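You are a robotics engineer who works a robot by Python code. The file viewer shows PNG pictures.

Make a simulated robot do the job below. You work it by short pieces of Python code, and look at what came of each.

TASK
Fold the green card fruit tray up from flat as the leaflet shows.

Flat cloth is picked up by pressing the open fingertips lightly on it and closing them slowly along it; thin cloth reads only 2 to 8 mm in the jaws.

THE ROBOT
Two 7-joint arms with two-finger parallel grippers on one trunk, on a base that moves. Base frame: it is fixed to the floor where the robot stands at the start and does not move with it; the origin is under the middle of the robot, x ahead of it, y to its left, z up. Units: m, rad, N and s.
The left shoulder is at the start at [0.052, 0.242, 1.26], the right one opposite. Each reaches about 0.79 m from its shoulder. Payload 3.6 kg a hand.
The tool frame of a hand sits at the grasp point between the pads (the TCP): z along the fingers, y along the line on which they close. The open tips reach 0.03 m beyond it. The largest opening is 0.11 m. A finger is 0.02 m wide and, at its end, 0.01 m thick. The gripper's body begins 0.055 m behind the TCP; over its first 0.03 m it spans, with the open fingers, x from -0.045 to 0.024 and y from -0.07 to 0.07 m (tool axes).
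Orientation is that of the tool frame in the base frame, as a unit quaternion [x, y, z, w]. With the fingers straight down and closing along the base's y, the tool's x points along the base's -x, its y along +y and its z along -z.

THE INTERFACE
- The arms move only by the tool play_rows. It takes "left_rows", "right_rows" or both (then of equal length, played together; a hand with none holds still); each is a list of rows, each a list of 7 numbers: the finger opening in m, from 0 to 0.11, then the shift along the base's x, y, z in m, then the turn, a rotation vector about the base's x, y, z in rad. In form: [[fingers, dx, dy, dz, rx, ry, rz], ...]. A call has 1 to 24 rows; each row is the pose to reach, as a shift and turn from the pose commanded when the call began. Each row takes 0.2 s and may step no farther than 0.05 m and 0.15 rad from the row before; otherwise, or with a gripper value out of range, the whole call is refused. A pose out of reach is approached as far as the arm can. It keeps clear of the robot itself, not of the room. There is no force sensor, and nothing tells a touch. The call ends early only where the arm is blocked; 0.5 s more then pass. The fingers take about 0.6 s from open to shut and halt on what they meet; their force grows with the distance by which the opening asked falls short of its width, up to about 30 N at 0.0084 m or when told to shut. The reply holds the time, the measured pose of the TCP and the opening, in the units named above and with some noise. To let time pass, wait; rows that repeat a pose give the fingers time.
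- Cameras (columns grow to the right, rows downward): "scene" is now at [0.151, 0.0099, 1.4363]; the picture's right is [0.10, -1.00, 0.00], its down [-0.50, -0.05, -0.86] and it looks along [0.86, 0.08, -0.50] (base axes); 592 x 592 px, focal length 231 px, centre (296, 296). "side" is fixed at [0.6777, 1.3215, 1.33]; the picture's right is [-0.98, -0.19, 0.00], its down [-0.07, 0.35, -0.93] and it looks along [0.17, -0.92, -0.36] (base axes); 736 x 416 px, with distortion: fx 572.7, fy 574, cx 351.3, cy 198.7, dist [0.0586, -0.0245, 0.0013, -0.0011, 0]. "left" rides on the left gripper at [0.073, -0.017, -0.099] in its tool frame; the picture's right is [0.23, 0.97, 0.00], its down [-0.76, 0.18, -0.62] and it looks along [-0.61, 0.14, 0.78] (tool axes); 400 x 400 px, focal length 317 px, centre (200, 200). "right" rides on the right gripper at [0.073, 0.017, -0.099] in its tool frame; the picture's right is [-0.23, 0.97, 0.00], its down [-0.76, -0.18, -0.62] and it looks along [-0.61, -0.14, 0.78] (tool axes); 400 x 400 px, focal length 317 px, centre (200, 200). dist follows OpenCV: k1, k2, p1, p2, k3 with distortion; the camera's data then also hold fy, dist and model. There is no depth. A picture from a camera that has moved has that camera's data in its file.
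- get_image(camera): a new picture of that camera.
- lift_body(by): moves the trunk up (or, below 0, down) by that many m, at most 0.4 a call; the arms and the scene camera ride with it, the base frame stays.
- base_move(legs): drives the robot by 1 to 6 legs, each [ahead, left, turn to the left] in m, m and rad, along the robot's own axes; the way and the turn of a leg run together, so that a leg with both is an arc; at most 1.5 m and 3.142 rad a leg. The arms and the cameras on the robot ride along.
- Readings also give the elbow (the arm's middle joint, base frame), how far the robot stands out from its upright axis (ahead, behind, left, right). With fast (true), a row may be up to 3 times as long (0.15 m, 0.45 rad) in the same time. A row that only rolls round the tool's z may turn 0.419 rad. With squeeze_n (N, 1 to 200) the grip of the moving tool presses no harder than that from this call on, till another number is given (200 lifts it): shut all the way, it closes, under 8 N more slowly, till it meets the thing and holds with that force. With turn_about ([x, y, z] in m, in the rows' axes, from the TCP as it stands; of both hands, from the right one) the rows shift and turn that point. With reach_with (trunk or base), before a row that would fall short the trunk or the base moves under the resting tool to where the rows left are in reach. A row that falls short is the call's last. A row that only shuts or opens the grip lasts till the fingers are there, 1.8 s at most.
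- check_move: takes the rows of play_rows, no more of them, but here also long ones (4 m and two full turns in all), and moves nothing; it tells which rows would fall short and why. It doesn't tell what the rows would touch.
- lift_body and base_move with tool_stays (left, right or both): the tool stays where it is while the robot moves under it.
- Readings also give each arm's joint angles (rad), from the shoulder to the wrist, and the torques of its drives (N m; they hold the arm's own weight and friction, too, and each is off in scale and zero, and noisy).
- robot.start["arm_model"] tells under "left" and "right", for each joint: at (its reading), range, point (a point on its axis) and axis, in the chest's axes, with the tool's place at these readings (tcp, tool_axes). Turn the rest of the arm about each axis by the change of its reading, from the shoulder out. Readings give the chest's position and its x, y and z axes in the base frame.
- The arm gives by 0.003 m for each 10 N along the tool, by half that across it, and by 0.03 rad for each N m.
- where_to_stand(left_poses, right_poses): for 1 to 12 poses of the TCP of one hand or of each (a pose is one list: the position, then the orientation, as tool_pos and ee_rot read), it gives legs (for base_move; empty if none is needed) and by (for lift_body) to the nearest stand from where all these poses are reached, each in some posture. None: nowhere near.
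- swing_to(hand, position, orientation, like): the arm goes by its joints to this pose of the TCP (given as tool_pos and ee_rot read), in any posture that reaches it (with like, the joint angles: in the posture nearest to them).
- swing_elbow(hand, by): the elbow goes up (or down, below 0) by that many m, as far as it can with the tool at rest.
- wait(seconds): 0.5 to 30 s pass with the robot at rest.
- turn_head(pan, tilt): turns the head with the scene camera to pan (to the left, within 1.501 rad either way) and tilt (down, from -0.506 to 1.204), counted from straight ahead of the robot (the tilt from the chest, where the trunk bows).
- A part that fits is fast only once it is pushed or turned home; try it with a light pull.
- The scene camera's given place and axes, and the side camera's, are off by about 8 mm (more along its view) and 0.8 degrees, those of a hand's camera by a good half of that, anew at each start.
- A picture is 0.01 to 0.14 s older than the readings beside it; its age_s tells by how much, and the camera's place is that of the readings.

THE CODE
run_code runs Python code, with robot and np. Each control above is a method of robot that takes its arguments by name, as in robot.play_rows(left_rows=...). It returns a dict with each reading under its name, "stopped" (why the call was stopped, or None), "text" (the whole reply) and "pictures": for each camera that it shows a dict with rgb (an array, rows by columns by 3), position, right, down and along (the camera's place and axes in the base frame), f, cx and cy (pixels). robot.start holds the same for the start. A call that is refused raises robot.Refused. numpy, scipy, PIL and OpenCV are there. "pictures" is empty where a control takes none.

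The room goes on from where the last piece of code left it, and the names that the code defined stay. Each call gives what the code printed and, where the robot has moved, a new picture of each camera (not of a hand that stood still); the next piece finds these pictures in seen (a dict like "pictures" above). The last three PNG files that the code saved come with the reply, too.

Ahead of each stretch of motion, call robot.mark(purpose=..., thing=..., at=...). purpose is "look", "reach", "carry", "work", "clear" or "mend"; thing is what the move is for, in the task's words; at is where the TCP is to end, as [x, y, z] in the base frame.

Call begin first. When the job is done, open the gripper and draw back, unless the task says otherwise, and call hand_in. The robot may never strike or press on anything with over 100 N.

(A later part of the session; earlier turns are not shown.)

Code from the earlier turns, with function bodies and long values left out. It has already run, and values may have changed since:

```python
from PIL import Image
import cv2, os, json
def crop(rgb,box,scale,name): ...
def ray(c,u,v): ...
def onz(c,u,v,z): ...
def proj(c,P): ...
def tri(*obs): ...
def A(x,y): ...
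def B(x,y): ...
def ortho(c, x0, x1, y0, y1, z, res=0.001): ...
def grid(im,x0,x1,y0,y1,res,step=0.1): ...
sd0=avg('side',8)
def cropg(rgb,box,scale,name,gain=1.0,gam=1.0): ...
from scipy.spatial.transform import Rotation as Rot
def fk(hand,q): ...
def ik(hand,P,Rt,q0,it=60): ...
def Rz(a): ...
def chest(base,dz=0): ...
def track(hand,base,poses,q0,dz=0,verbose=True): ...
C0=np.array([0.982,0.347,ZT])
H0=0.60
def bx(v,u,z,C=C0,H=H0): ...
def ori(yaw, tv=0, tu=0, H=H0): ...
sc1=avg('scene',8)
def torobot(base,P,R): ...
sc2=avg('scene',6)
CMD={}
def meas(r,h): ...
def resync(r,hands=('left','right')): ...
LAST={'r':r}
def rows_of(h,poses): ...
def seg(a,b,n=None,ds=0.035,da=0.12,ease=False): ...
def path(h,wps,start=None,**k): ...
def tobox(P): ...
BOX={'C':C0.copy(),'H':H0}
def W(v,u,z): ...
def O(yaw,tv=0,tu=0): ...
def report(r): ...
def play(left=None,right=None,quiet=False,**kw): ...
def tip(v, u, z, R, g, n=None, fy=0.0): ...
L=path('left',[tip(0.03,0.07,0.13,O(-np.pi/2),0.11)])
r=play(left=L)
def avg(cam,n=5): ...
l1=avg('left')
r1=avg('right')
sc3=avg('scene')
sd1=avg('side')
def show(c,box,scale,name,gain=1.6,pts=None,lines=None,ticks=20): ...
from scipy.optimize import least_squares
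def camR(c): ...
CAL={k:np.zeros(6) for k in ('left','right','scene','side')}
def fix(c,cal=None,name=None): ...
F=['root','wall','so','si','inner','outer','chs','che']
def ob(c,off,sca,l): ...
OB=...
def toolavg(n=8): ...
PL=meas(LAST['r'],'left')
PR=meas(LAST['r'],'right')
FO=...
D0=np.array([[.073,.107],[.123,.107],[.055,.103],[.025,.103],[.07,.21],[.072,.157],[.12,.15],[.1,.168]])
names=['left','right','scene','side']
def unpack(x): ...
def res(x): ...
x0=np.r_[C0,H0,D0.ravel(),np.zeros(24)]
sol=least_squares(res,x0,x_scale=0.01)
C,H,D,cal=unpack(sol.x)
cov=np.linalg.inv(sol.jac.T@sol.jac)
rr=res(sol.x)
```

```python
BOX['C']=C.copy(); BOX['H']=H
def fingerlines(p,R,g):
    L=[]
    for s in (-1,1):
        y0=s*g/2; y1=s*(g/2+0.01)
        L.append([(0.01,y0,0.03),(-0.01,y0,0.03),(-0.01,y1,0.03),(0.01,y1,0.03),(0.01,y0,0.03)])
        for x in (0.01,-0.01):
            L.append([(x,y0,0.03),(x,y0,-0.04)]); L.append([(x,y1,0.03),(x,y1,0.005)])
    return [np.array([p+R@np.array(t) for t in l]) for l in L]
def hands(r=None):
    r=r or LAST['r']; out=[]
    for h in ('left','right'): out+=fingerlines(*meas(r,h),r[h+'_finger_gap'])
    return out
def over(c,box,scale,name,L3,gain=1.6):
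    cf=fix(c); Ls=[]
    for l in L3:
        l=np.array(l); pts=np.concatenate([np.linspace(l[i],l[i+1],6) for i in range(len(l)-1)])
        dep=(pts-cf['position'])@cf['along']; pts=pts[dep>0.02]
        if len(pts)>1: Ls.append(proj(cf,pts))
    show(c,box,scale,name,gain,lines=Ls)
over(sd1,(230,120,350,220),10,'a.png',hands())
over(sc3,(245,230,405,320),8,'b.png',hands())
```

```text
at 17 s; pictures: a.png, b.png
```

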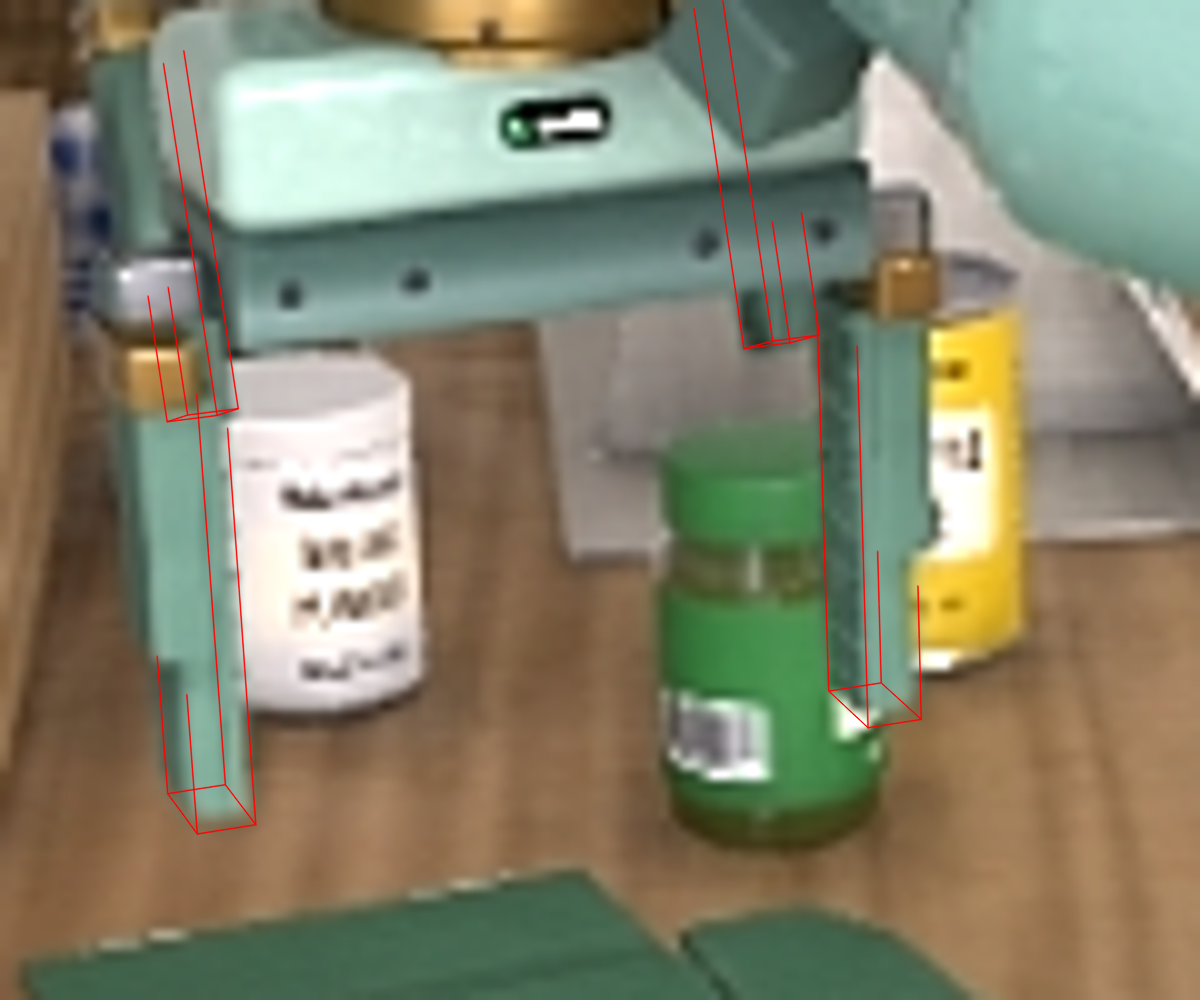

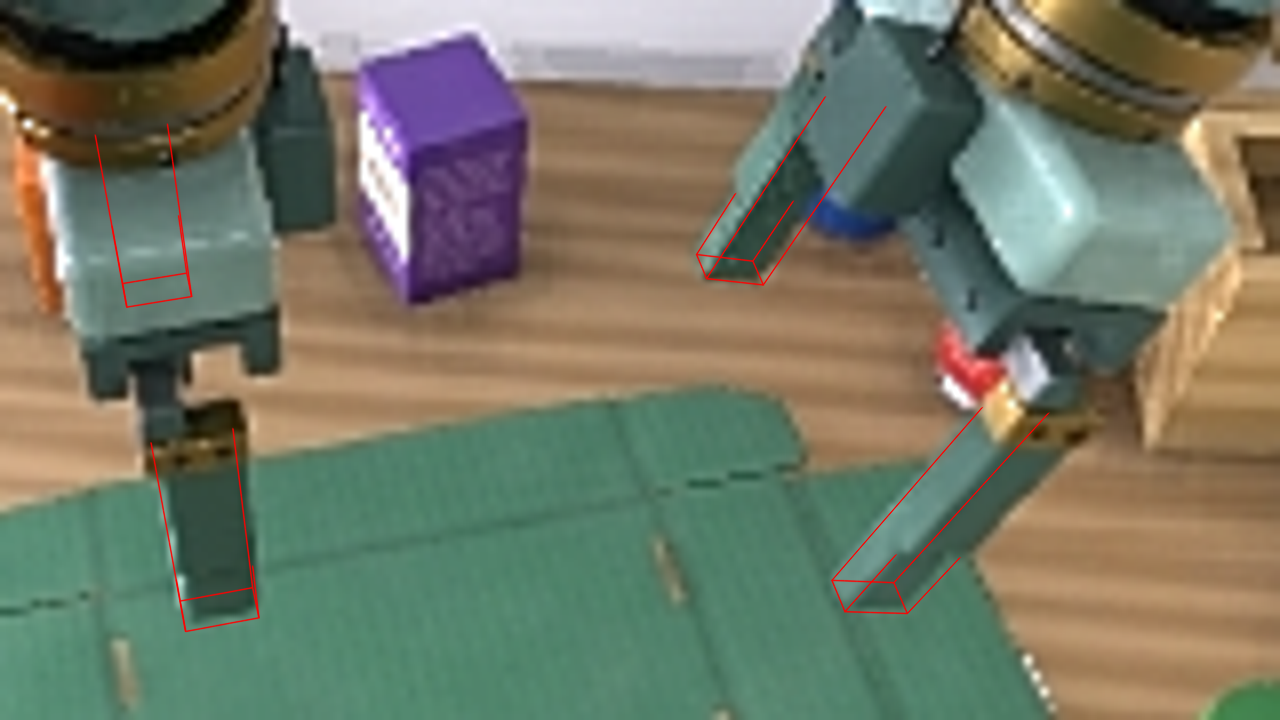

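```python
RH=O(np.pi/2,0.35)
def hold(v,u,z,R,g=0.002,n=None):
    # lowest fingertip edge at height z
    low=min((R@np.array([x,y,0]))[2] for x in(-.01,.01) for y in (-g/2-.01,g/2+.01))
    return tip(v,u,z-low,R,g,n)
RLf=O(-np.pi/2,0,0.035); G=0.10
Rr=path('right',[hold(0,-0.048,0.04,RH,n=5),hold(0,-0.045,0.012,RH,n=2),hold(0,-0.045,0.004,RH,n=1)])
L=path('left',[tip(0.128,0.045,0.04,RLf,G,5,G/2),tip(0.128,0.045,0.014,RLf,G,2,G/2),tip(0.128,0.045,0.005,RLf,G,1,G/2)])
print(robot.check_move(left_rows=rows_of('left',L),right_rows=rows_of('right',Rr))['text'][:400])
robot.mark(purpose="reach",thing="far long wall of the tray",at=L[-1][0].tolist())
r=play(left=L,right=Rr)
```

```text
every row is in reach
left tip(v,u,z) [76.3 45.2  6.5] meas-cmd mm [-1.8  0.2 -0.2] rot [ 0.    -0.001  0.003] gap 0.1002 elbow [0.7519, 0.518, 1.0861]
   q [1.011, 0.037, -1.051, 0.944, 1.401, -1.869, -0.009] tau [15.66, -1.84, 3.95, 4.54, -0.05, -0.07, 0.07]
right tip(v,u,z) [ -1.1 -45.3   5.5] meas-cmd mm [-1.1 -0.4 -1.9] rot [ 0.003 -0.001  0.002] gap 0.0002 elbow [0.9849, -0.0085, 1.1439]
   q [1.267, 0.429, -1.71, 1.372, 1.866, -1.143, -0.59] tau [17.04, 1.16, 8.5, 2.57, 0.1, 0.38, 0.07]
t 19.6 stopped None chest [0.5816, 0.2037, 1.264]
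at 20 s; pictures: scene, right, left, side
```

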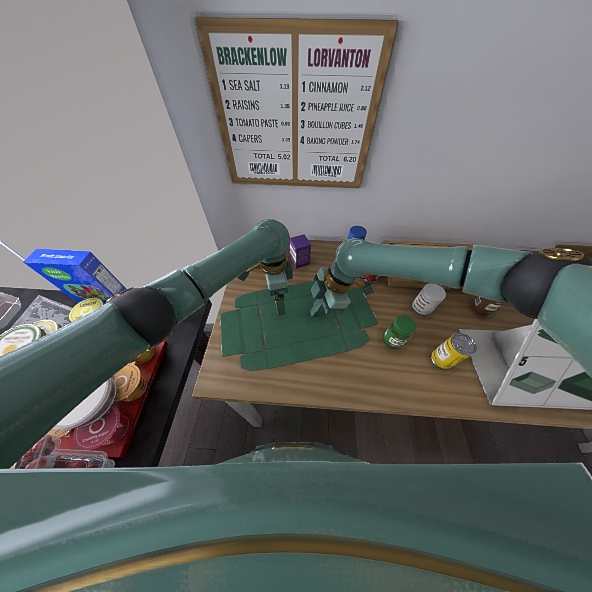

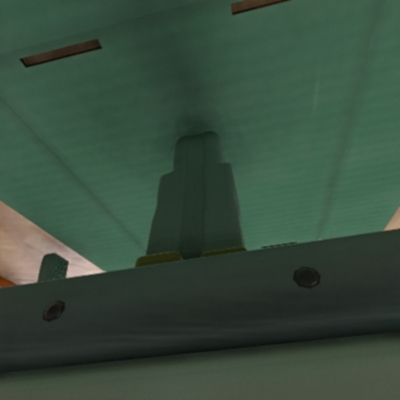

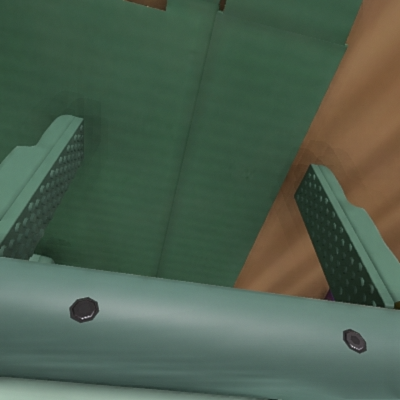

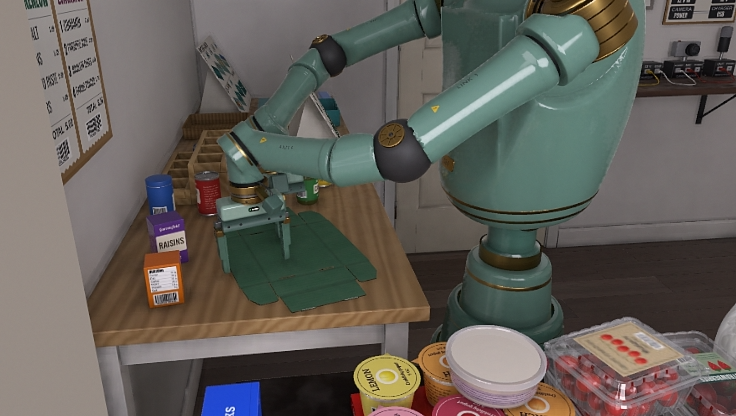

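```python
l2=avg('left'); r2=avg('right')
DIM=dict(a=0.0705,h=0.0506,b=0.1025,e=0.1035,ho=0.0495,st=0.005,hi=0.052)
def blanklines():
    L=[]
    Dd=dict(zip(F,D))
    for sv in(-1,1):
        for su in(-1,1):
            f=lambda n:W(sv*Dd[n][0],su*Dd[n][1],0)
            L.append([f('so'),f('si')]); L.append([W(sv*Dd['wall'][0],0,0),f('wall'),f('chs'),f('che')]); L.append([W(sv*Dd['root'][0],0,0),f('root'),f('outer'),f('inner'),W(0,su*Dd['inner'][1],0)]); L.append([f('root'),f('wall')])
    return L
over(l2,(100,0,400,300),4,'a.png',blanklines()+hands(),2.0)
over(r2,(0,0,400,300),3.5,'b.png',blanklines()+hands(),2.0)
```

```text
at 20 s; pictures: a.png, b.png
```

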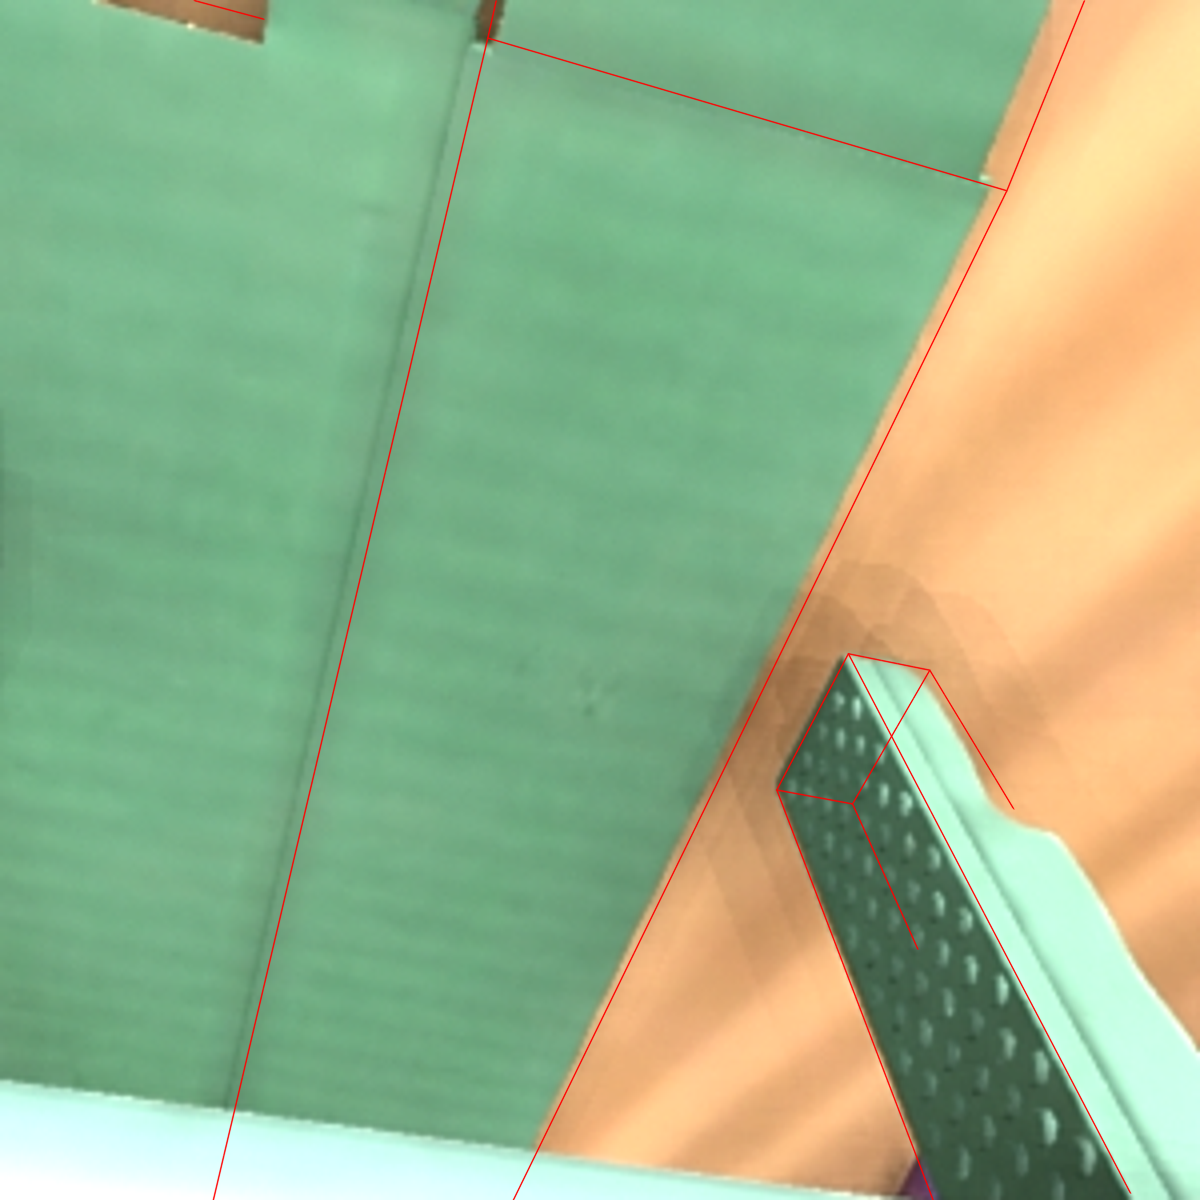

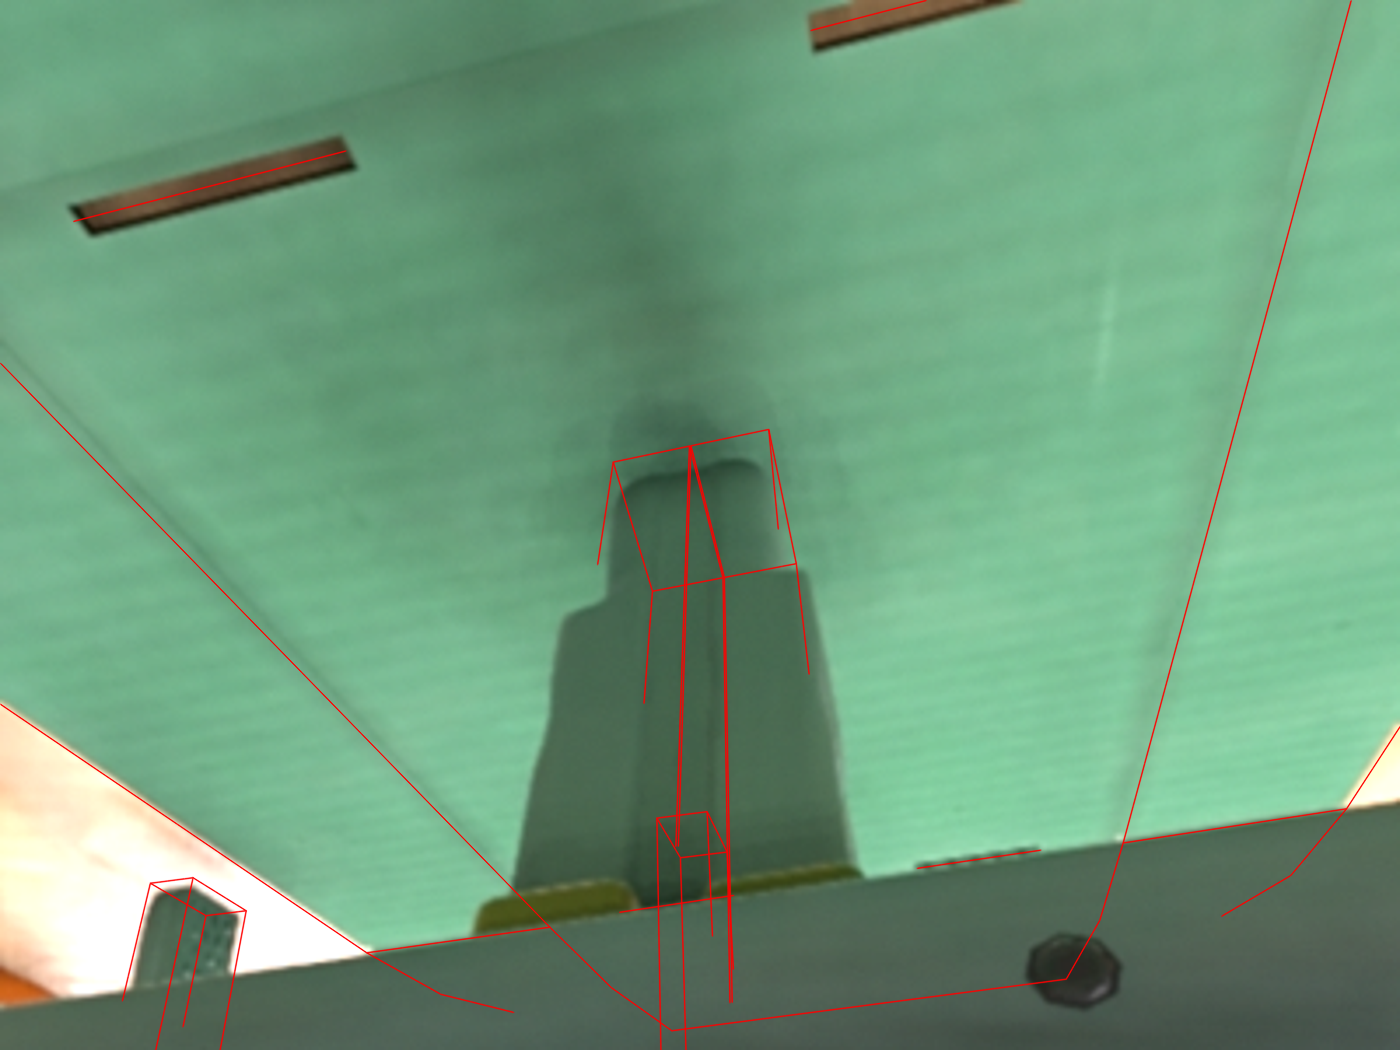

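```python
MOUNT={}
for h in('left','right'):
    Ts=[];Rs=[]
    for rr in (robot.start,LAST['r']):
        p,R=meas(rr,h); c=rr['pictures'][h]
        Ts.append(R.T@(np.array(c['position'])-p)); Rs.append(R.T@camR(c))
    print(h,Ts)
    MOUNT[h]=(np.mean(Ts,0),Rot.from_matrix(Rs).mean().as_matrix())
def toolof(c):
    t,Rm=MOUNT[c['name']]; R=Rot.from_matrix(camR(c)@Rm.T).as_matrix(); return np.array(c['position'])-R@t,R
for c in (l2,r2):
    p,R=toolof(c); h=c['name']
    print(h,tobox(p+0.03*R[:,2])*1000,Rz(-BOX['H'])@(p-CMD[h][0])*1000,Rot.from_matrix(R@CMD[h][1].T).as_rotvec())
for i in range(4):
    c=robot.get_image(camera='right')['pictures']['right']; print(c['position'],c['along'])
print(LAST['r']['pictures']['right']['position'],LAST['r']['pictures']['right']['along'])
```

```text
Traceback (most recent call last):
  File "code17", line 6, in <module>
    p,R=meas(rr,h); c=rr['pictures'][h]
                      ~~~~~~~~~~~~~~^^^
KeyError: 'left'
at 20 s; pictures: none, as the robot has not moved
```

```python
MOUNT={}
for h in('left','right'):
    p,R=meas(robot.start,h); c=robot.start['pictures'][h]
    MOUNT[h]=(R.T@(np.array(c['position'])-p),Rot.from_matrix(R.T@camR(c)).as_matrix()); print(MOUNT[h][0],MOUNT[h][1].T)
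def toolof(c):
    t,Rm=MOUNT[c['name']]; R=Rot.from_matrix(camR(c)@Rm.T).as_matrix(); return np.array(c['position'])-R@t,R
for c in (l2,r2):
    p,R=toolof(c); h=c['name']
    print(h,tobox(p+0.03*R[:,2])*1000,Rz(-BOX['H'])@(p-CMD[h][0])*1000,Rot.from_matrix(R@CMD[h][1].T).as_rotvec())
for i in range(4):
    rr=robot.get_image(camera='right'); c=rr['pictures']['right']; print(c['position'],c['along'],rr['text'],rr['taken'])
print(seen['right']['position'],seen['right']['along'])
for c,P in ((l1,PL),(r1,PR)):
    p,R=toolof(c); print(p-P[0],Rot.from_matrix(R@P[1].T).as_rotvec())
```

```text
[ 0.074  -0.0167 -0.0986] [[ 0.2303  0.9731 -0.0019]
 [-0.7611  0.1789 -0.6235]
 [-0.6064  0.145   0.7818]]
[ 0.072   0.0145 -0.0964] [[-0.2271  0.9739 -0.0017]
 [-0.7621 -0.1788 -0.6222]
 [-0.6063 -0.14    0.7828]]
left [76.0916 43.7831  6.3277] [-1.9278 -1.1966 -0.4224] [-0.0008 -0.0001  0.0001]
right [ -3.5228 -46.9283   6.4609] [-3.5715 -1.985  -0.9889] [ 0.0028 -0.0004  0.0006]
[1.0594 0.2117 0.9237] [-0.3605  0.7707 -0.5255] taken 
[1.0594 0.2117 0.9237] [-0.3605  0.7707 -0.5255] taken 
[1.0594 0.2117 0.9237] [-0.3605  0.7707 -0.5255] taken 
[1.0594 0.2117 0.9237] [-0.3605  0.7707 -0.5255] taken 
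[1.0594 0.2117 0.9237] [-0.3605  0.7707 -0.5255]
[ 0.0004 -0.0007  0.0007] [-0.0005  0.0015 -0.0044]
[-0.001  -0.0043 -0.0019] [ 0.0018  0.0006 -0.0013]
at 20 s; pictures: none, as the robot has not moved
```

```python
NOM={'left':np.array([0.073,-0.017,-0.099]),'right':np.array([0.073,0.017,-0.099])}
for h,lst in (('left',[(robot.start['pictures']['left'],meas(robot.start,'left')),(l1,PL),(l2,meas(LAST['r'],'left'))]),('right',[(robot.start['pictures']['right'],meas(robot.start,'right')),(r1,PR),(r2,meas(LAST['r'],'right'))])):
    for c,(p,R) in lst:
        d=np.array(c['position'])-p-R@NOM[h]
        print(h,'world',np.round(d*1000,1),'tool',np.round(R.T@d*1000,1),'rot',Rot.from_matrix(R.T@camR(c)@MOUNT[h][1].T).as_rotvec())
print(LAST['r']['text'])
```

```text
left world [-1.   0.3 -0.4] tool [1.  0.3 0.4] rot [ 0.  0. -0.]
left world [0.5 0.6 0.3] tool [ 0.2  0.8 -0.3] rot [0.0016 0.0004 0.0044]
left world [ 0.6  0.1 -0.6] tool [-0.3  0.5  0.6] rot [ 0.0014 -0.0008  0.0024]
right world [ 1.1 -2.5 -2.6] tool [-1.  -2.5  2.6] rot [-0. -0. -0.]
right world [-0.1 -1.5 -4.1] tool [2.6 0.9 3.4] rot [ 0.0009 -0.0018  0.0011]
right world [-0.3  0.2 -1.1] tool [0.1 0.1 1.1] rot [0.0009 0.0005 0.0008]
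time: 19.6
left_tool_pos: [1.0226, 0.4332, 0.8599]
left_ee_rot: [0.464, 0.886, -0.015, -0.008]
left_finger_gap: 0.1002
left_joint angles: [1.011, 0.037, -1.051, 0.944, 1.401, -1.869, -0.009]
left_joint torques: [15.66, -1.84, 3.95, 4.54, -0.05, -0.07, 0.07]
left_elbow: [0.7519, 0.518, 1.0861]
right_tool_pos: [1.0153, 0.3057, 0.8571]
right_ee_rot: [0.872, -0.457, -0.155, -0.082]
right_finger_gap: 0.0002
right_joint angles: [1.267, 0.429, -1.71, 1.372, 1.866, -1.143, -0.59]
right_joint torques: [17.04, 1.16, 8.5, 2.57, 0.1, 0.38, 0.07]
right_elbow: [0.9849, -0.0085, 1.1439]
left joints allow a turn about the tool's z of: [2.967, -3.316]
right joints allow a turn about the tool's z of: [4.189, -2.443]
trunk travel left (down, up): [-0.377, 0.386]
robot x, y, heading: [0.5492, 0.191, 0.387]
stands out: [0.596, 0.285, 0.308, 0.416]
chest position: [0.5816, 0.2037, 1.264]
chest axes: [[0.9225, 0.376, -0.0878], [-0.3774, 0.926, 0.0001], [0.0813, 0.0331, 0.9961]]
head pan, tilt: [0.0, 0.948]
at 20 s; pictures: none, as the robot has not moved
```

```python
for h in MOUNT: MOUNT[h]=(NOM[h].copy(),MOUNT[h][1])
OB2=OB+ob(l2,(100,0),4,[('root',1,1,485,43),('wall',1,1,988,181)])+ob(r2,(0,0),3.5,[('so',1,-1,79,220),('si',1,-1,349,152),('si',-1,-1,811,32)])
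TL1,TR1,TL2,TR2=toolof(l1),toolof(r1),toolof(l2),toolof(r2)
FO2=[(c,TL1 if c is l1 else TR1,t,u,v) for c,P,t,u,v in FO]
FO2+=[(r2,TL2,(-0.01,0.0501,0.03),192/3.5,886/3.5),(r2,TL2,(0.01,0.0501,0.03),239/3.5,916/3.5),(r2,TR2,(0.01,0,0.03),690/3.5,469/3.5),
      (sd1,TL1,(0.01,0.0549,0.03),230+24.8,120+81.5),(sd1,TR1,(-0.01,0.0549,0.03),230+76.5,120+34.5),(sc3,TR1,(0.01,-0.0549,0.03),245+760/8,230+282/8),(sc3,TR1,(-0.01,0.0549,0.03),245+835/8,230+583/8)]
EO=[(l2,100+535/4,1152/4),(l2,100+800/4,595/4),(r2,0,706/3.5),(r2,372/3.5,949/3.5)]
def res2(x):
    C,H,D,cal=unpack(x); out=[]; cc={}
    for c,n,sv,su,u,v in OB2:
        if id(c) not in cc: cc[id(c)]=fix(c,cal[c['name']])
        d=D[F.index(n)]; P=C+Rz(H)@np.array([sv*d[0],su*d[1],0]); out+=list((proj(cc[id(c)],P)[0]-[u,v])/0.5)
    for c,(p,R),t,u,v in FO2:
        out+=list((proj(fix(c,cal[c['name']]),p+R@(np.array(t)*[x[44],1,1]))[0]-[u,v])/0.8)
    for c,u,v in EO:
        P=onz(cc[id(c)],u,v,C[2]); out.append(((Rz(-H)@(P-C))[0]-D[1,0])/0.0004)
    for n in names:
        s=0.55 if n in('left','right') else 1
        out+=list(cal[n]/(s*np.array([.005,.005,.008,.009,.009,.009])))
    return np.array(out)
sol2=least_squares(res2,np.r_[sol.x,1.0],x_scale=0.01); C,H,D,cal=unpack(sol2.x)
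print(C,H,sol2.x[44]); print(dict(zip(F,np.round(D*1000,1).tolist()))); print(cal)
rr=res2(sol2.x); print(np.std(rr[:2*len(OB2)])*0.5, np.round(rr[2*len(OB):2*len(OB2)]*0.5,1), np.round(rr[2*len(OB2):2*len(OB2)+2*len(FO2)]*0.8,1),rr[-28:-24])
CAL.update({k:v.copy() for k,v in cal.items()}); BOX['C']=C.copy(); BOX['H']=H
for nm,(p,R) in (('L',TL2),('R',TR2)): print(nm,tobox(p+0.03*R[:,2])*1000)
print('pad',tobox(TL2[0]+TL2[1]@[0,0.0501,0.03])*1000)
```

```text
[0.9845 0.3513 0.82  ] 0.601395974680039 0.95225759108069
{'root': [71.9, 103.5], 'wall': [121.6, 103.0], 'so': [52.1, 100.9], 'si': [22.7, 100.9], 'inner': [65.1, 211.5], 'outer': [71.1, 158.3], 'chs': [118.6, 143.4], 'che': [105.6, 169.2]}
{'left': array([ 0.0007, -0.0042,  0.0056,  0.0029, -0.0043,  0.0085]), 'right': array([-0.0002,  0.0003,  0.0001, -0.0005, -0.0043, -0.0072]), 'scene': array([ 0.005 ,  0.0028,  0.0148, -0.0052,  0.0057,  0.0042]), 'side': array([ 0.0013,  0.0026,  0.0073, -0.0126, -0.0013,  0.007 ])}
0.38329560092757015 [-0.1 -0.9  1.2  0.5 -0.6  0.5 -0.2 -0.1  0.3  0.1] [ 0.1  0.4  0.9 -0.3  0.3  0.7 -0.1  1.2  1.4 -0.6  1.6  0.4 -0.9 -0.6 -1.1 -1.3  0.5  0.9  1.4  1.  -0.2  0.5  0.3 -0.6  0.3  0.2  0.1  0.7 -0.4 -0.2] [ 2.2348  1.1759  2.7022 -3.9016]
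L [76.9032 45.5364  9.3751]
R [ -0.3177 -44.4742   7.8592]
pad [126.9718  45.6427   7.6032]
at 20 s; pictures: none, as the robot has not moved
```

```python
def true(h):
    c=dict(robot.get_image(camera=h)['pictures'][h]); c['name']=h; return toolof(c)
def force(r,h,tau0):
    q=r[h+'_joint angles']; p,R,pts,axs=fk(h,q); ca=np.array(r['chest axes']).T
    J=np.cross(axs,p+0.03*R[:,2]-pts)
    Fv=np.linalg.lstsq(J,-(np.array(r[h+'_joint torques'])-tau0),rcond=None)[0]
    return Rz(-BOX['H'])@ca@Fv   # force on the fingertip, box axes
TAU={h:np.array(LAST['r'][h+'_joint torques']) for h in('left','right')}
def rep2(r,hs=('left','right')):
    for h in hs:
        p,R=true(h); pm,Rm=meas(r,h); pc,Rc,_=CMD[h]
        print(h,'cmd',np.round(tobox(pc+0.03*Rc[:,2])*1000,1),'read',np.round(tobox(pm+0.03*Rm[:,2])*1000,1),'cam',np.round(tobox(p+0.03*R[:,2])*1000,1),'rot',np.round(Rz(-BOX['H'])@Rot.from_matrix(R@Rc.T).as_rotvec(),3),'F',np.round(force(r,h,TAU[h]),1),'gap',r[h+'_finger_gap'])
def shift(h,dv,du,dz,g=None,n=None):
    p,R,g0=CMD[h]; w=(p+Rz(BOX['H'])@np.array([dv,du,dz]),R,g0 if g is None else g)
    return path(h,[w+((n,) if n else ())])
rep2(LAST['r'])
robot.mark(purpose="work",thing="floor and far long wall of the tray",at=(CMD['left'][0]-[0,0,0.009]).tolist())
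r=play(left=shift('left',0,0,-0.005),right=shift('right',0,0,-0.004),quiet=True); rep2(r)
r=play(left=shift('left',0,0,-0.0025),right=shift('right',0,0,-0.003),quiet=True); rep2(r)
```

```text
left cmd [78.5 45.8 10.2] read [76.7 45.9 10. ] cam [76.9 45.5  9.4] rot [-0.001  0.     0.   ] F [0. 0. 0.] gap 0.1002
right cmd [  0.7 -44.4  10.9] read [ -0.4 -44.7   9. ] cam [ -0.3 -44.5   7.9] rot [ 0.002 -0.002  0.001] F [0. 0. 0.] gap 0.0002
left cmd [78.5 45.8  5.2] read [77.  45.4  6.1] cam [76.7 46.2  4.9] rot [ 0.001 -0.    -0.001] F [-0.2  0.2 -0.3] gap 0.1002
right cmd [  0.7 -44.4   6.9] read [ -0.2 -43.7   4.6] cam [ -2.2 -45.4   3.8] rot [ 0.001 -0.003  0.   ] F [-2.4 -2.1  3.3] gap 0.0002
left cmd [78.5 45.8  2.7] read [78.  45.2  2.4] cam [77.9 45.7  3.4] rot [-0.001 -0.002 -0.002] F [-0.8  1.4  1.3] gap 0.1002
right cmd [  0.7 -44.4   3.9] read [ -0.2 -43.6   4.5] cam [ -2.2 -45.3   3.7] rot [ 0.002 -0.005 -0.   ] F [-2.  -2.5  9.4] gap 0.0002
at 21 s; pictures: scene, right, left, side
```

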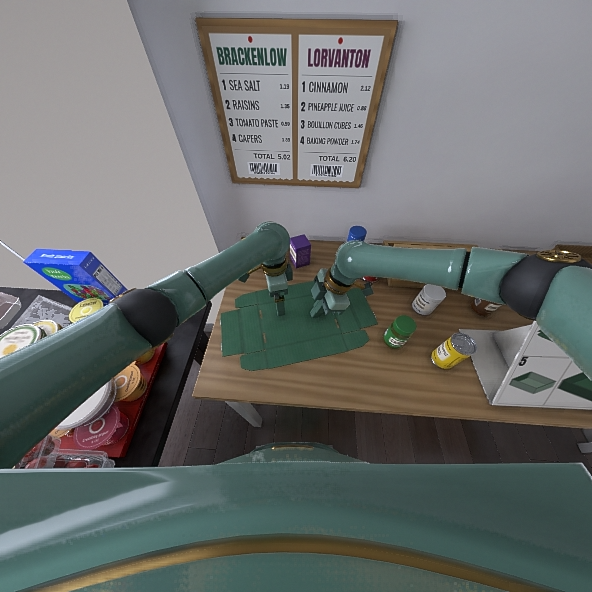

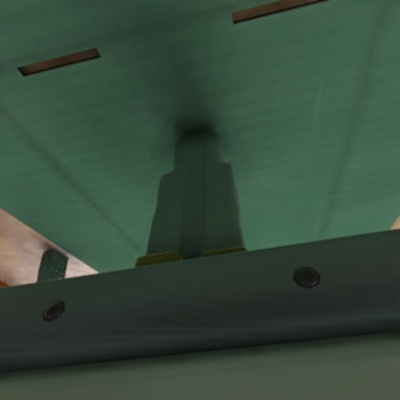

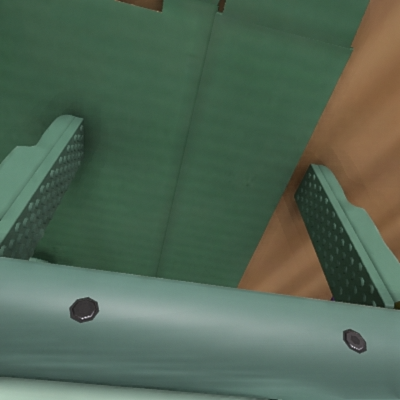

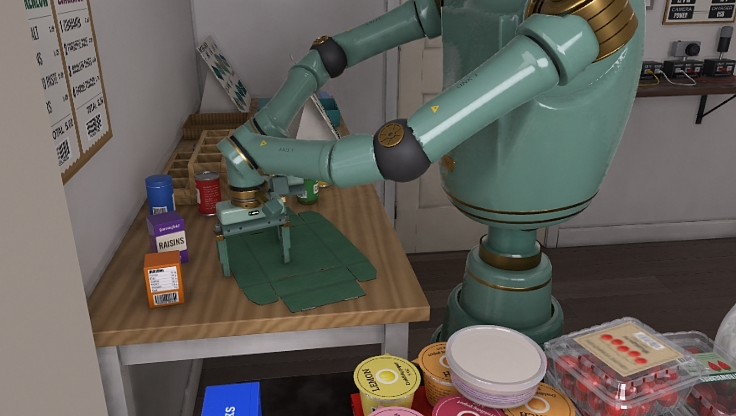

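```python
r=play(left=shift('left',0,0,-0.002),right=shift('right',0,0,-0.003),quiet=True); rep2(r)
l3=avg('left',3); r3=avg('right',3)
show(l3,(220,110,380,270),7,'a.png',1.8)
show(r3,(0,210,130,300),9,'b.png',1.6)
```

```text
left cmd [78.5 45.8  0.7] read [77.4 46.   0.4] cam [75.6 46.   1.5] rot [-0.001 -0.003 -0.002] F [-0.6  0.7  2. ] gap 0.1
right cmd [  0.7 -44.4   0.9] read [ -0.2 -43.7   4.2] cam [ -0.4 -45.3   2.4] rot [ 0.003 -0.003 -0.   ] F [-1.2 -0.5 11.4] gap 0.0002
at 21 s; pictures: scene, side, a.png, b.png
```

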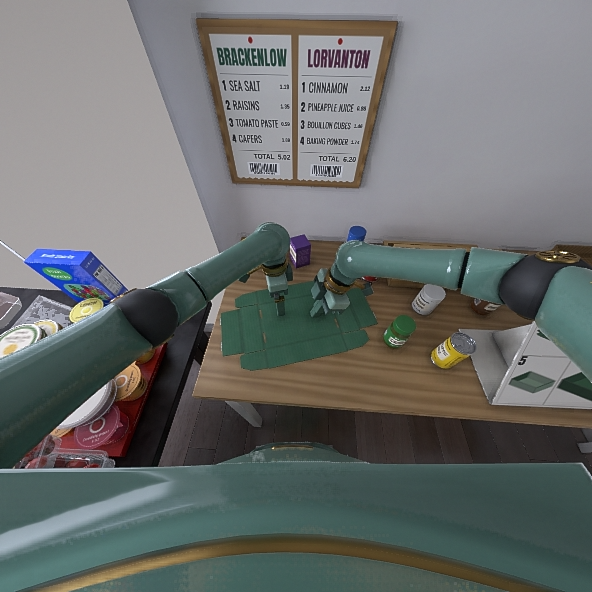

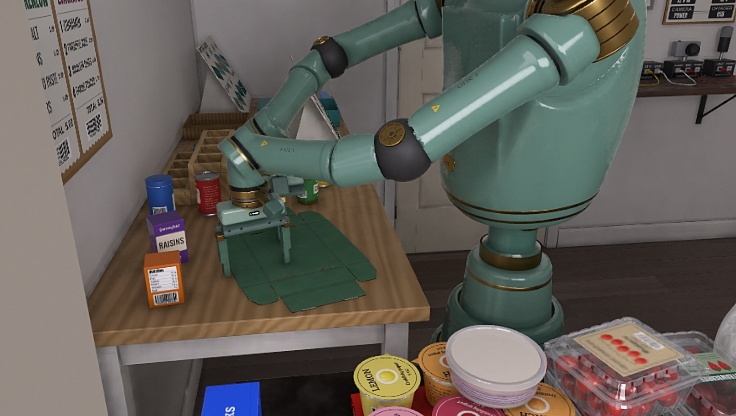

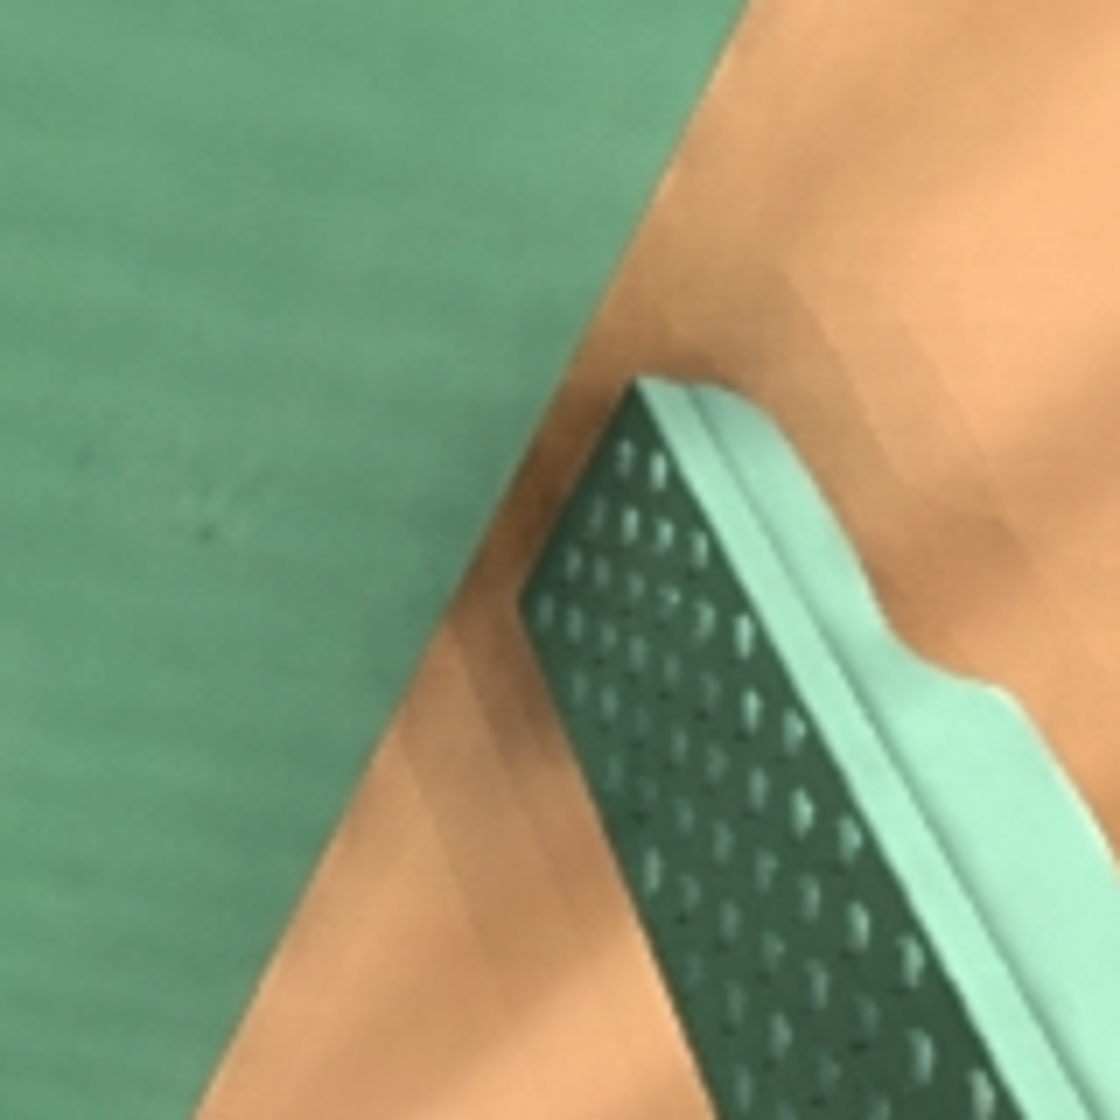

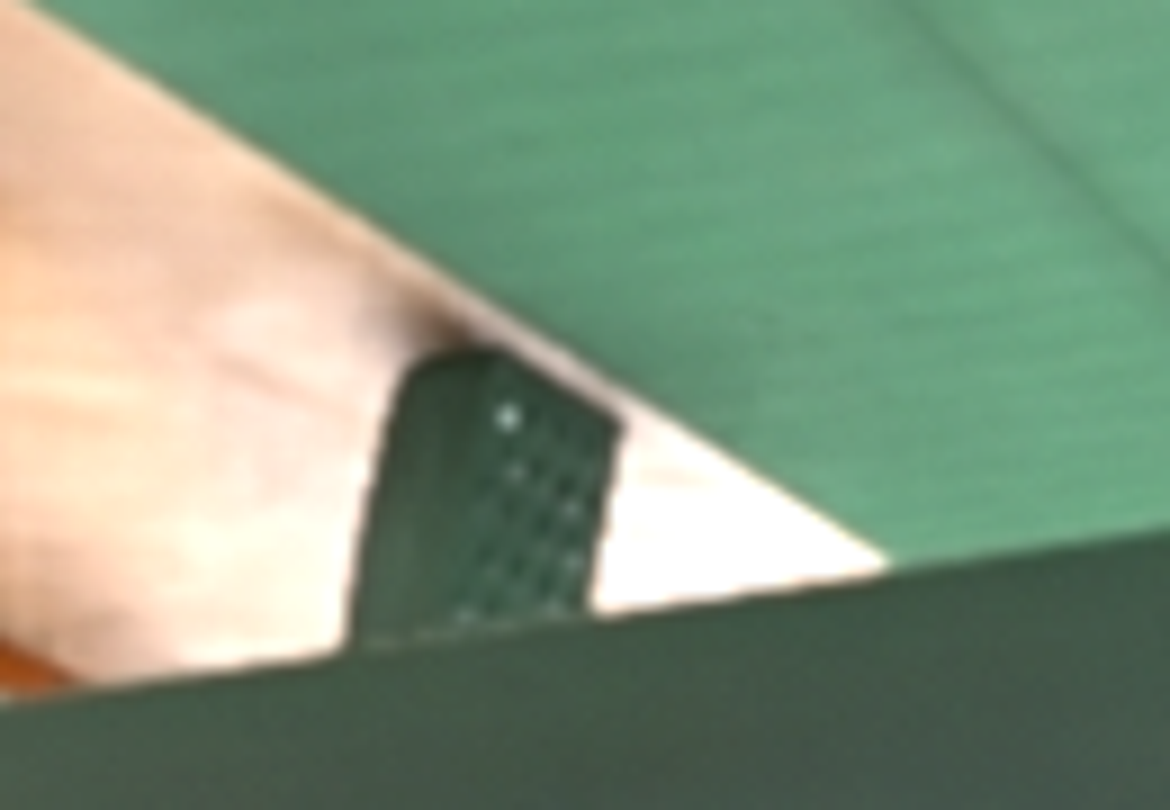

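```python
def imshift(c0,c1,mask,z=None):
    # camera translation (box axes, mm) between two pictures of the static plane
    z=BOX['C'][2] if z is None else z
    g0=cv2.cvtColor(c0['rgb'],cv2.COLOR_RGB2GRAY).astype(np.float32); g1=cv2.cvtColor(c1['rgb'],cv2.COLOR_RGB2GRAY).astype(np.float32)
    hp=lambda g: cv2.GaussianBlur(g,(0,0),1.2)/cv2.GaussianBlur(g,(0,0),8)
    g0,g1=hp(g0),hp(g1); f0=fix(c0); vs,us=np.nonzero(mask); vs,us=vs[::3],us[::3]
    d=f0['along'][None]+((us+.5-200)/f0['f'])[:,None]*f0['right']+((vs+.5-200)/f0['f'])[:,None]*f0['down']
    P=f0['position']+d*((z-f0['position'][2])/d[:,2])[:,None]
    from scipy.ndimage import map_coordinates
    def rs(x):
        uv=proj(f0,P-Rz(BOX['H'])@x*1e-3)-.5
        return map_coordinates(g1,[uv[:,1],uv[:,0]],order=1,mode='nearest')-g0[vs,us]
    s=least_squares(rs,np.zeros(3),diff_step=None,jac='3-point',loss='soft_l1',f_scale=0.02); return s.x
mask=np.zeros((400,400),bool); mask[4:240,110:275]=True; mask[4:140,275:395]=True
print('l2->l3',imshift(l2,l3,mask))
r=play(left=shift('left',0,0,-0.0015),quiet=True); rep2(r)
l4=avg('left',3); print('l3->l4',imshift(l3,l4,mask))
```

```text
l2->l3 [-0.2072 -0.5268 -7.8167]
left cmd [78.5 45.8 -0.8] read [77.5 45.9  0.2] cam [76.3 45.1  0.7] rot [ 0.    -0.006  0.001] F [-3.   2.6  5.6] gap 0.0997
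right cmd [  0.7 -44.4   0.9] read [ -0.2 -43.6   4.3] cam [ -0.4 -45.3   2.4] rot [ 0.003 -0.003 -0.   ] F [-2.2 -3.2 14.4] gap 0.0002
l3->l4 [ 0.1769 -0.0617 -0.1401]
at 22 s; pictures: scene, side
```

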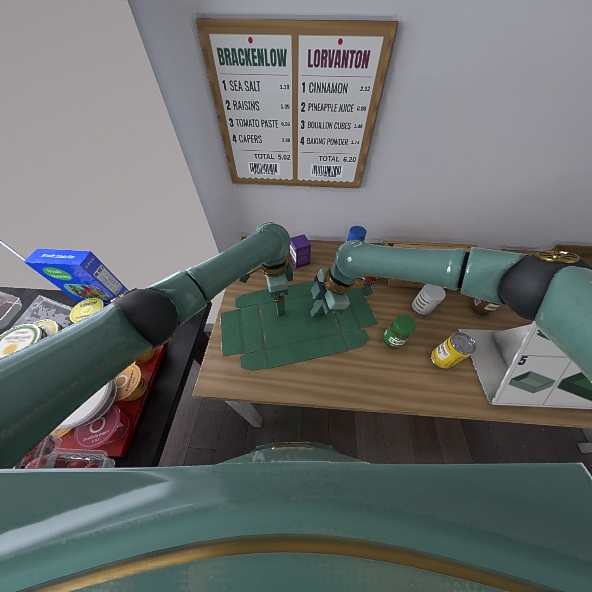

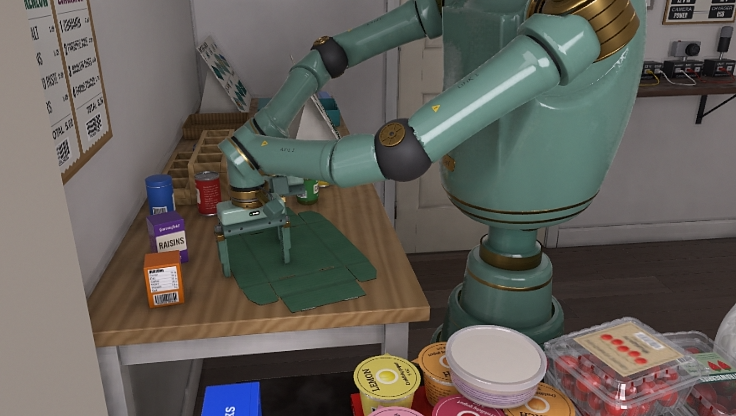

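```python
def arc(vh,r,z0,ths,sgn=1,rz=None):
    rz=r if rz is None else rz
    return [(vh+sgn*r*np.cos(np.radians(t)),z0+rz*np.sin(np.radians(t))) for t in ths]
uL=0.0458
pts=[(0.1255,0.0),(0.1228,-0.0002),(0.1212,-0.0002)]+arc(0.0728,0.0484,0.0004,[2,6,11,18,25],rz=0.0475)
L=[tip(v,uL,z,RLf,G,None,G/2) for v,z in pts]
robot.mark(purpose="work",thing="far long wall of the tray",at=L[-1][0].tolist())
r=play(left=L,quiet=True); rep2(r)
r3=avg('right',2); show(r3,(0,130,200,300),6,'b.png',1.6)
```

```text
left cmd [66.7 45.7 22.2] read [65.5 46.8 23.2] cam [64.  47.5 21.6] rot [ 0.    -0.003 -0.001] F [-2.   2.1  1.2] gap 0.1001
right cmd [  0.7 -44.4   0.9] read [ -0.1 -43.7   4.2] cam [ -0.4 -45.3   2.5] rot [ 0.003 -0.001 -0.   ] F [-2.4 -1.1 12.1] gap 0.0002
at 24 s; pictures: scene, left, side, b.png
```

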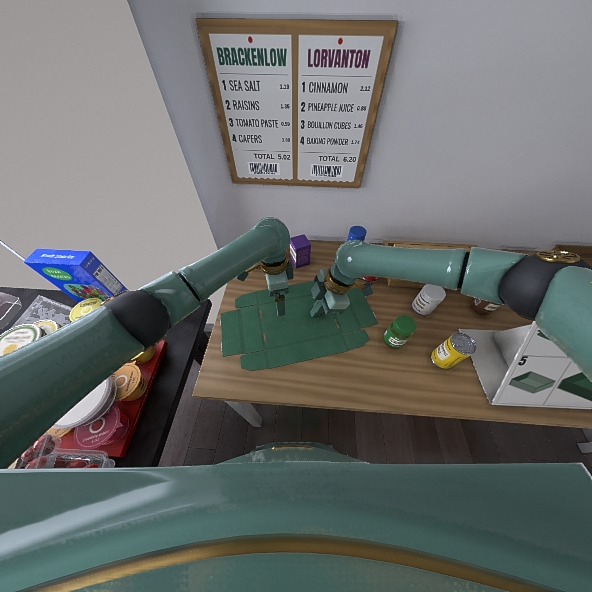

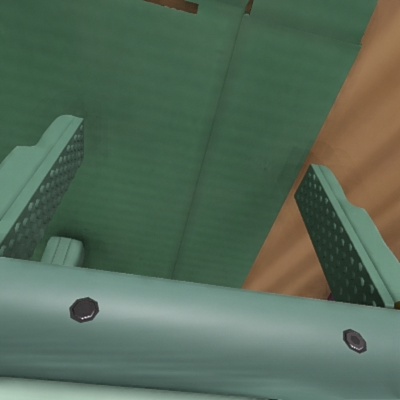

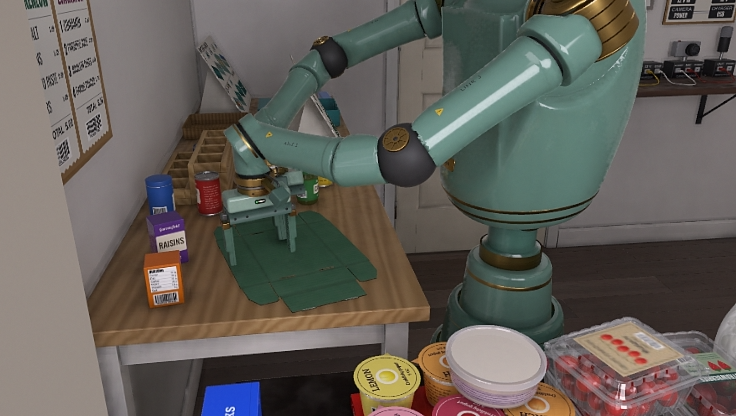

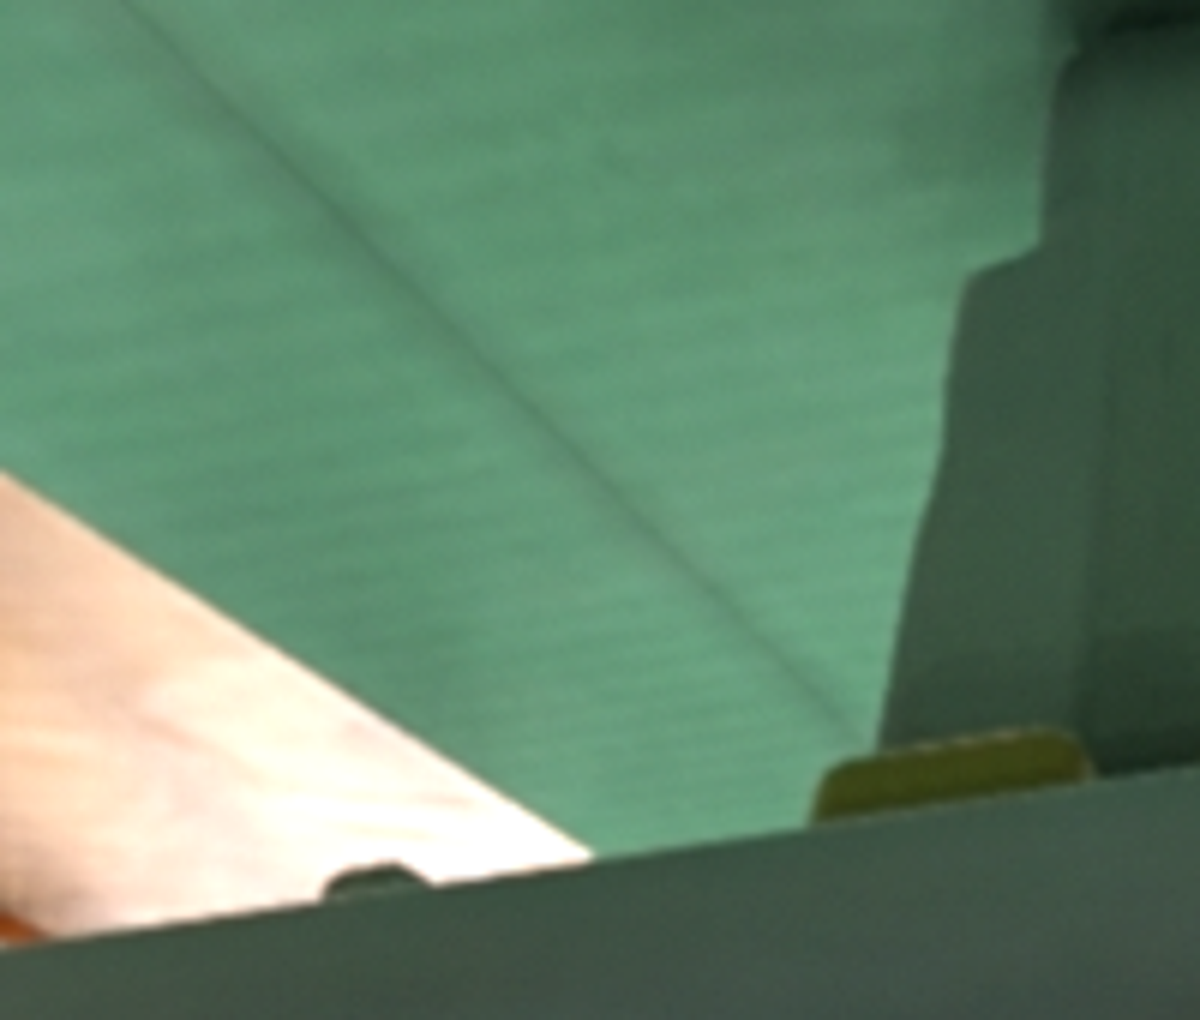

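```python
sd2=avg('side',6); l5=avg('left',3)
def diffim(a,b,box,scale,name,k=4):
    d=np.clip(128+k*(a['rgb'].astype(float)-b['rgb'].astype(float)),0,255).astype(np.uint8)
    Image.fromarray(d).crop(box).resize((int((box[2]-box[0])*scale),int((box[3]-box[1])*scale)),Image.BICUBIC).save(name)
diffim(sd2,sd1,(205,198,385,320),7,'a.png')
over(l5,(100,0,400,300),4,'b.png',blanklines(),1.8)
print(imshift(l4,l5,mask))
for c in (l2,l3,l4,l5):
    g=c['rgb'].astype(float); e=g[...,0]-g[...,1]; out=[]
    for v in (70,110,140,240,275):
        row=e[v,225:390]; i=np.argmax(row>0); u=225+i-1+(0-row[i-1])/(row[i]-row[i-1])+.5
        out.append(tobox(onz(fix(c),u,v+.5,BOX['C'][2]+0.0006))[0]*1000)
    print(np.round(out,1))
```

```text
[-0.1369 -0.8408 -2.1484]
[121.5 121.5 121.5 121.4 121.5]
[120.5 120.5 120.6 120.3 120.4]
[120.6 120.7 120.7 120.6 120.7]
[119.5 119.6 119.7 119.7 119.8]
at 24 s; pictures: a.png, b.png
```

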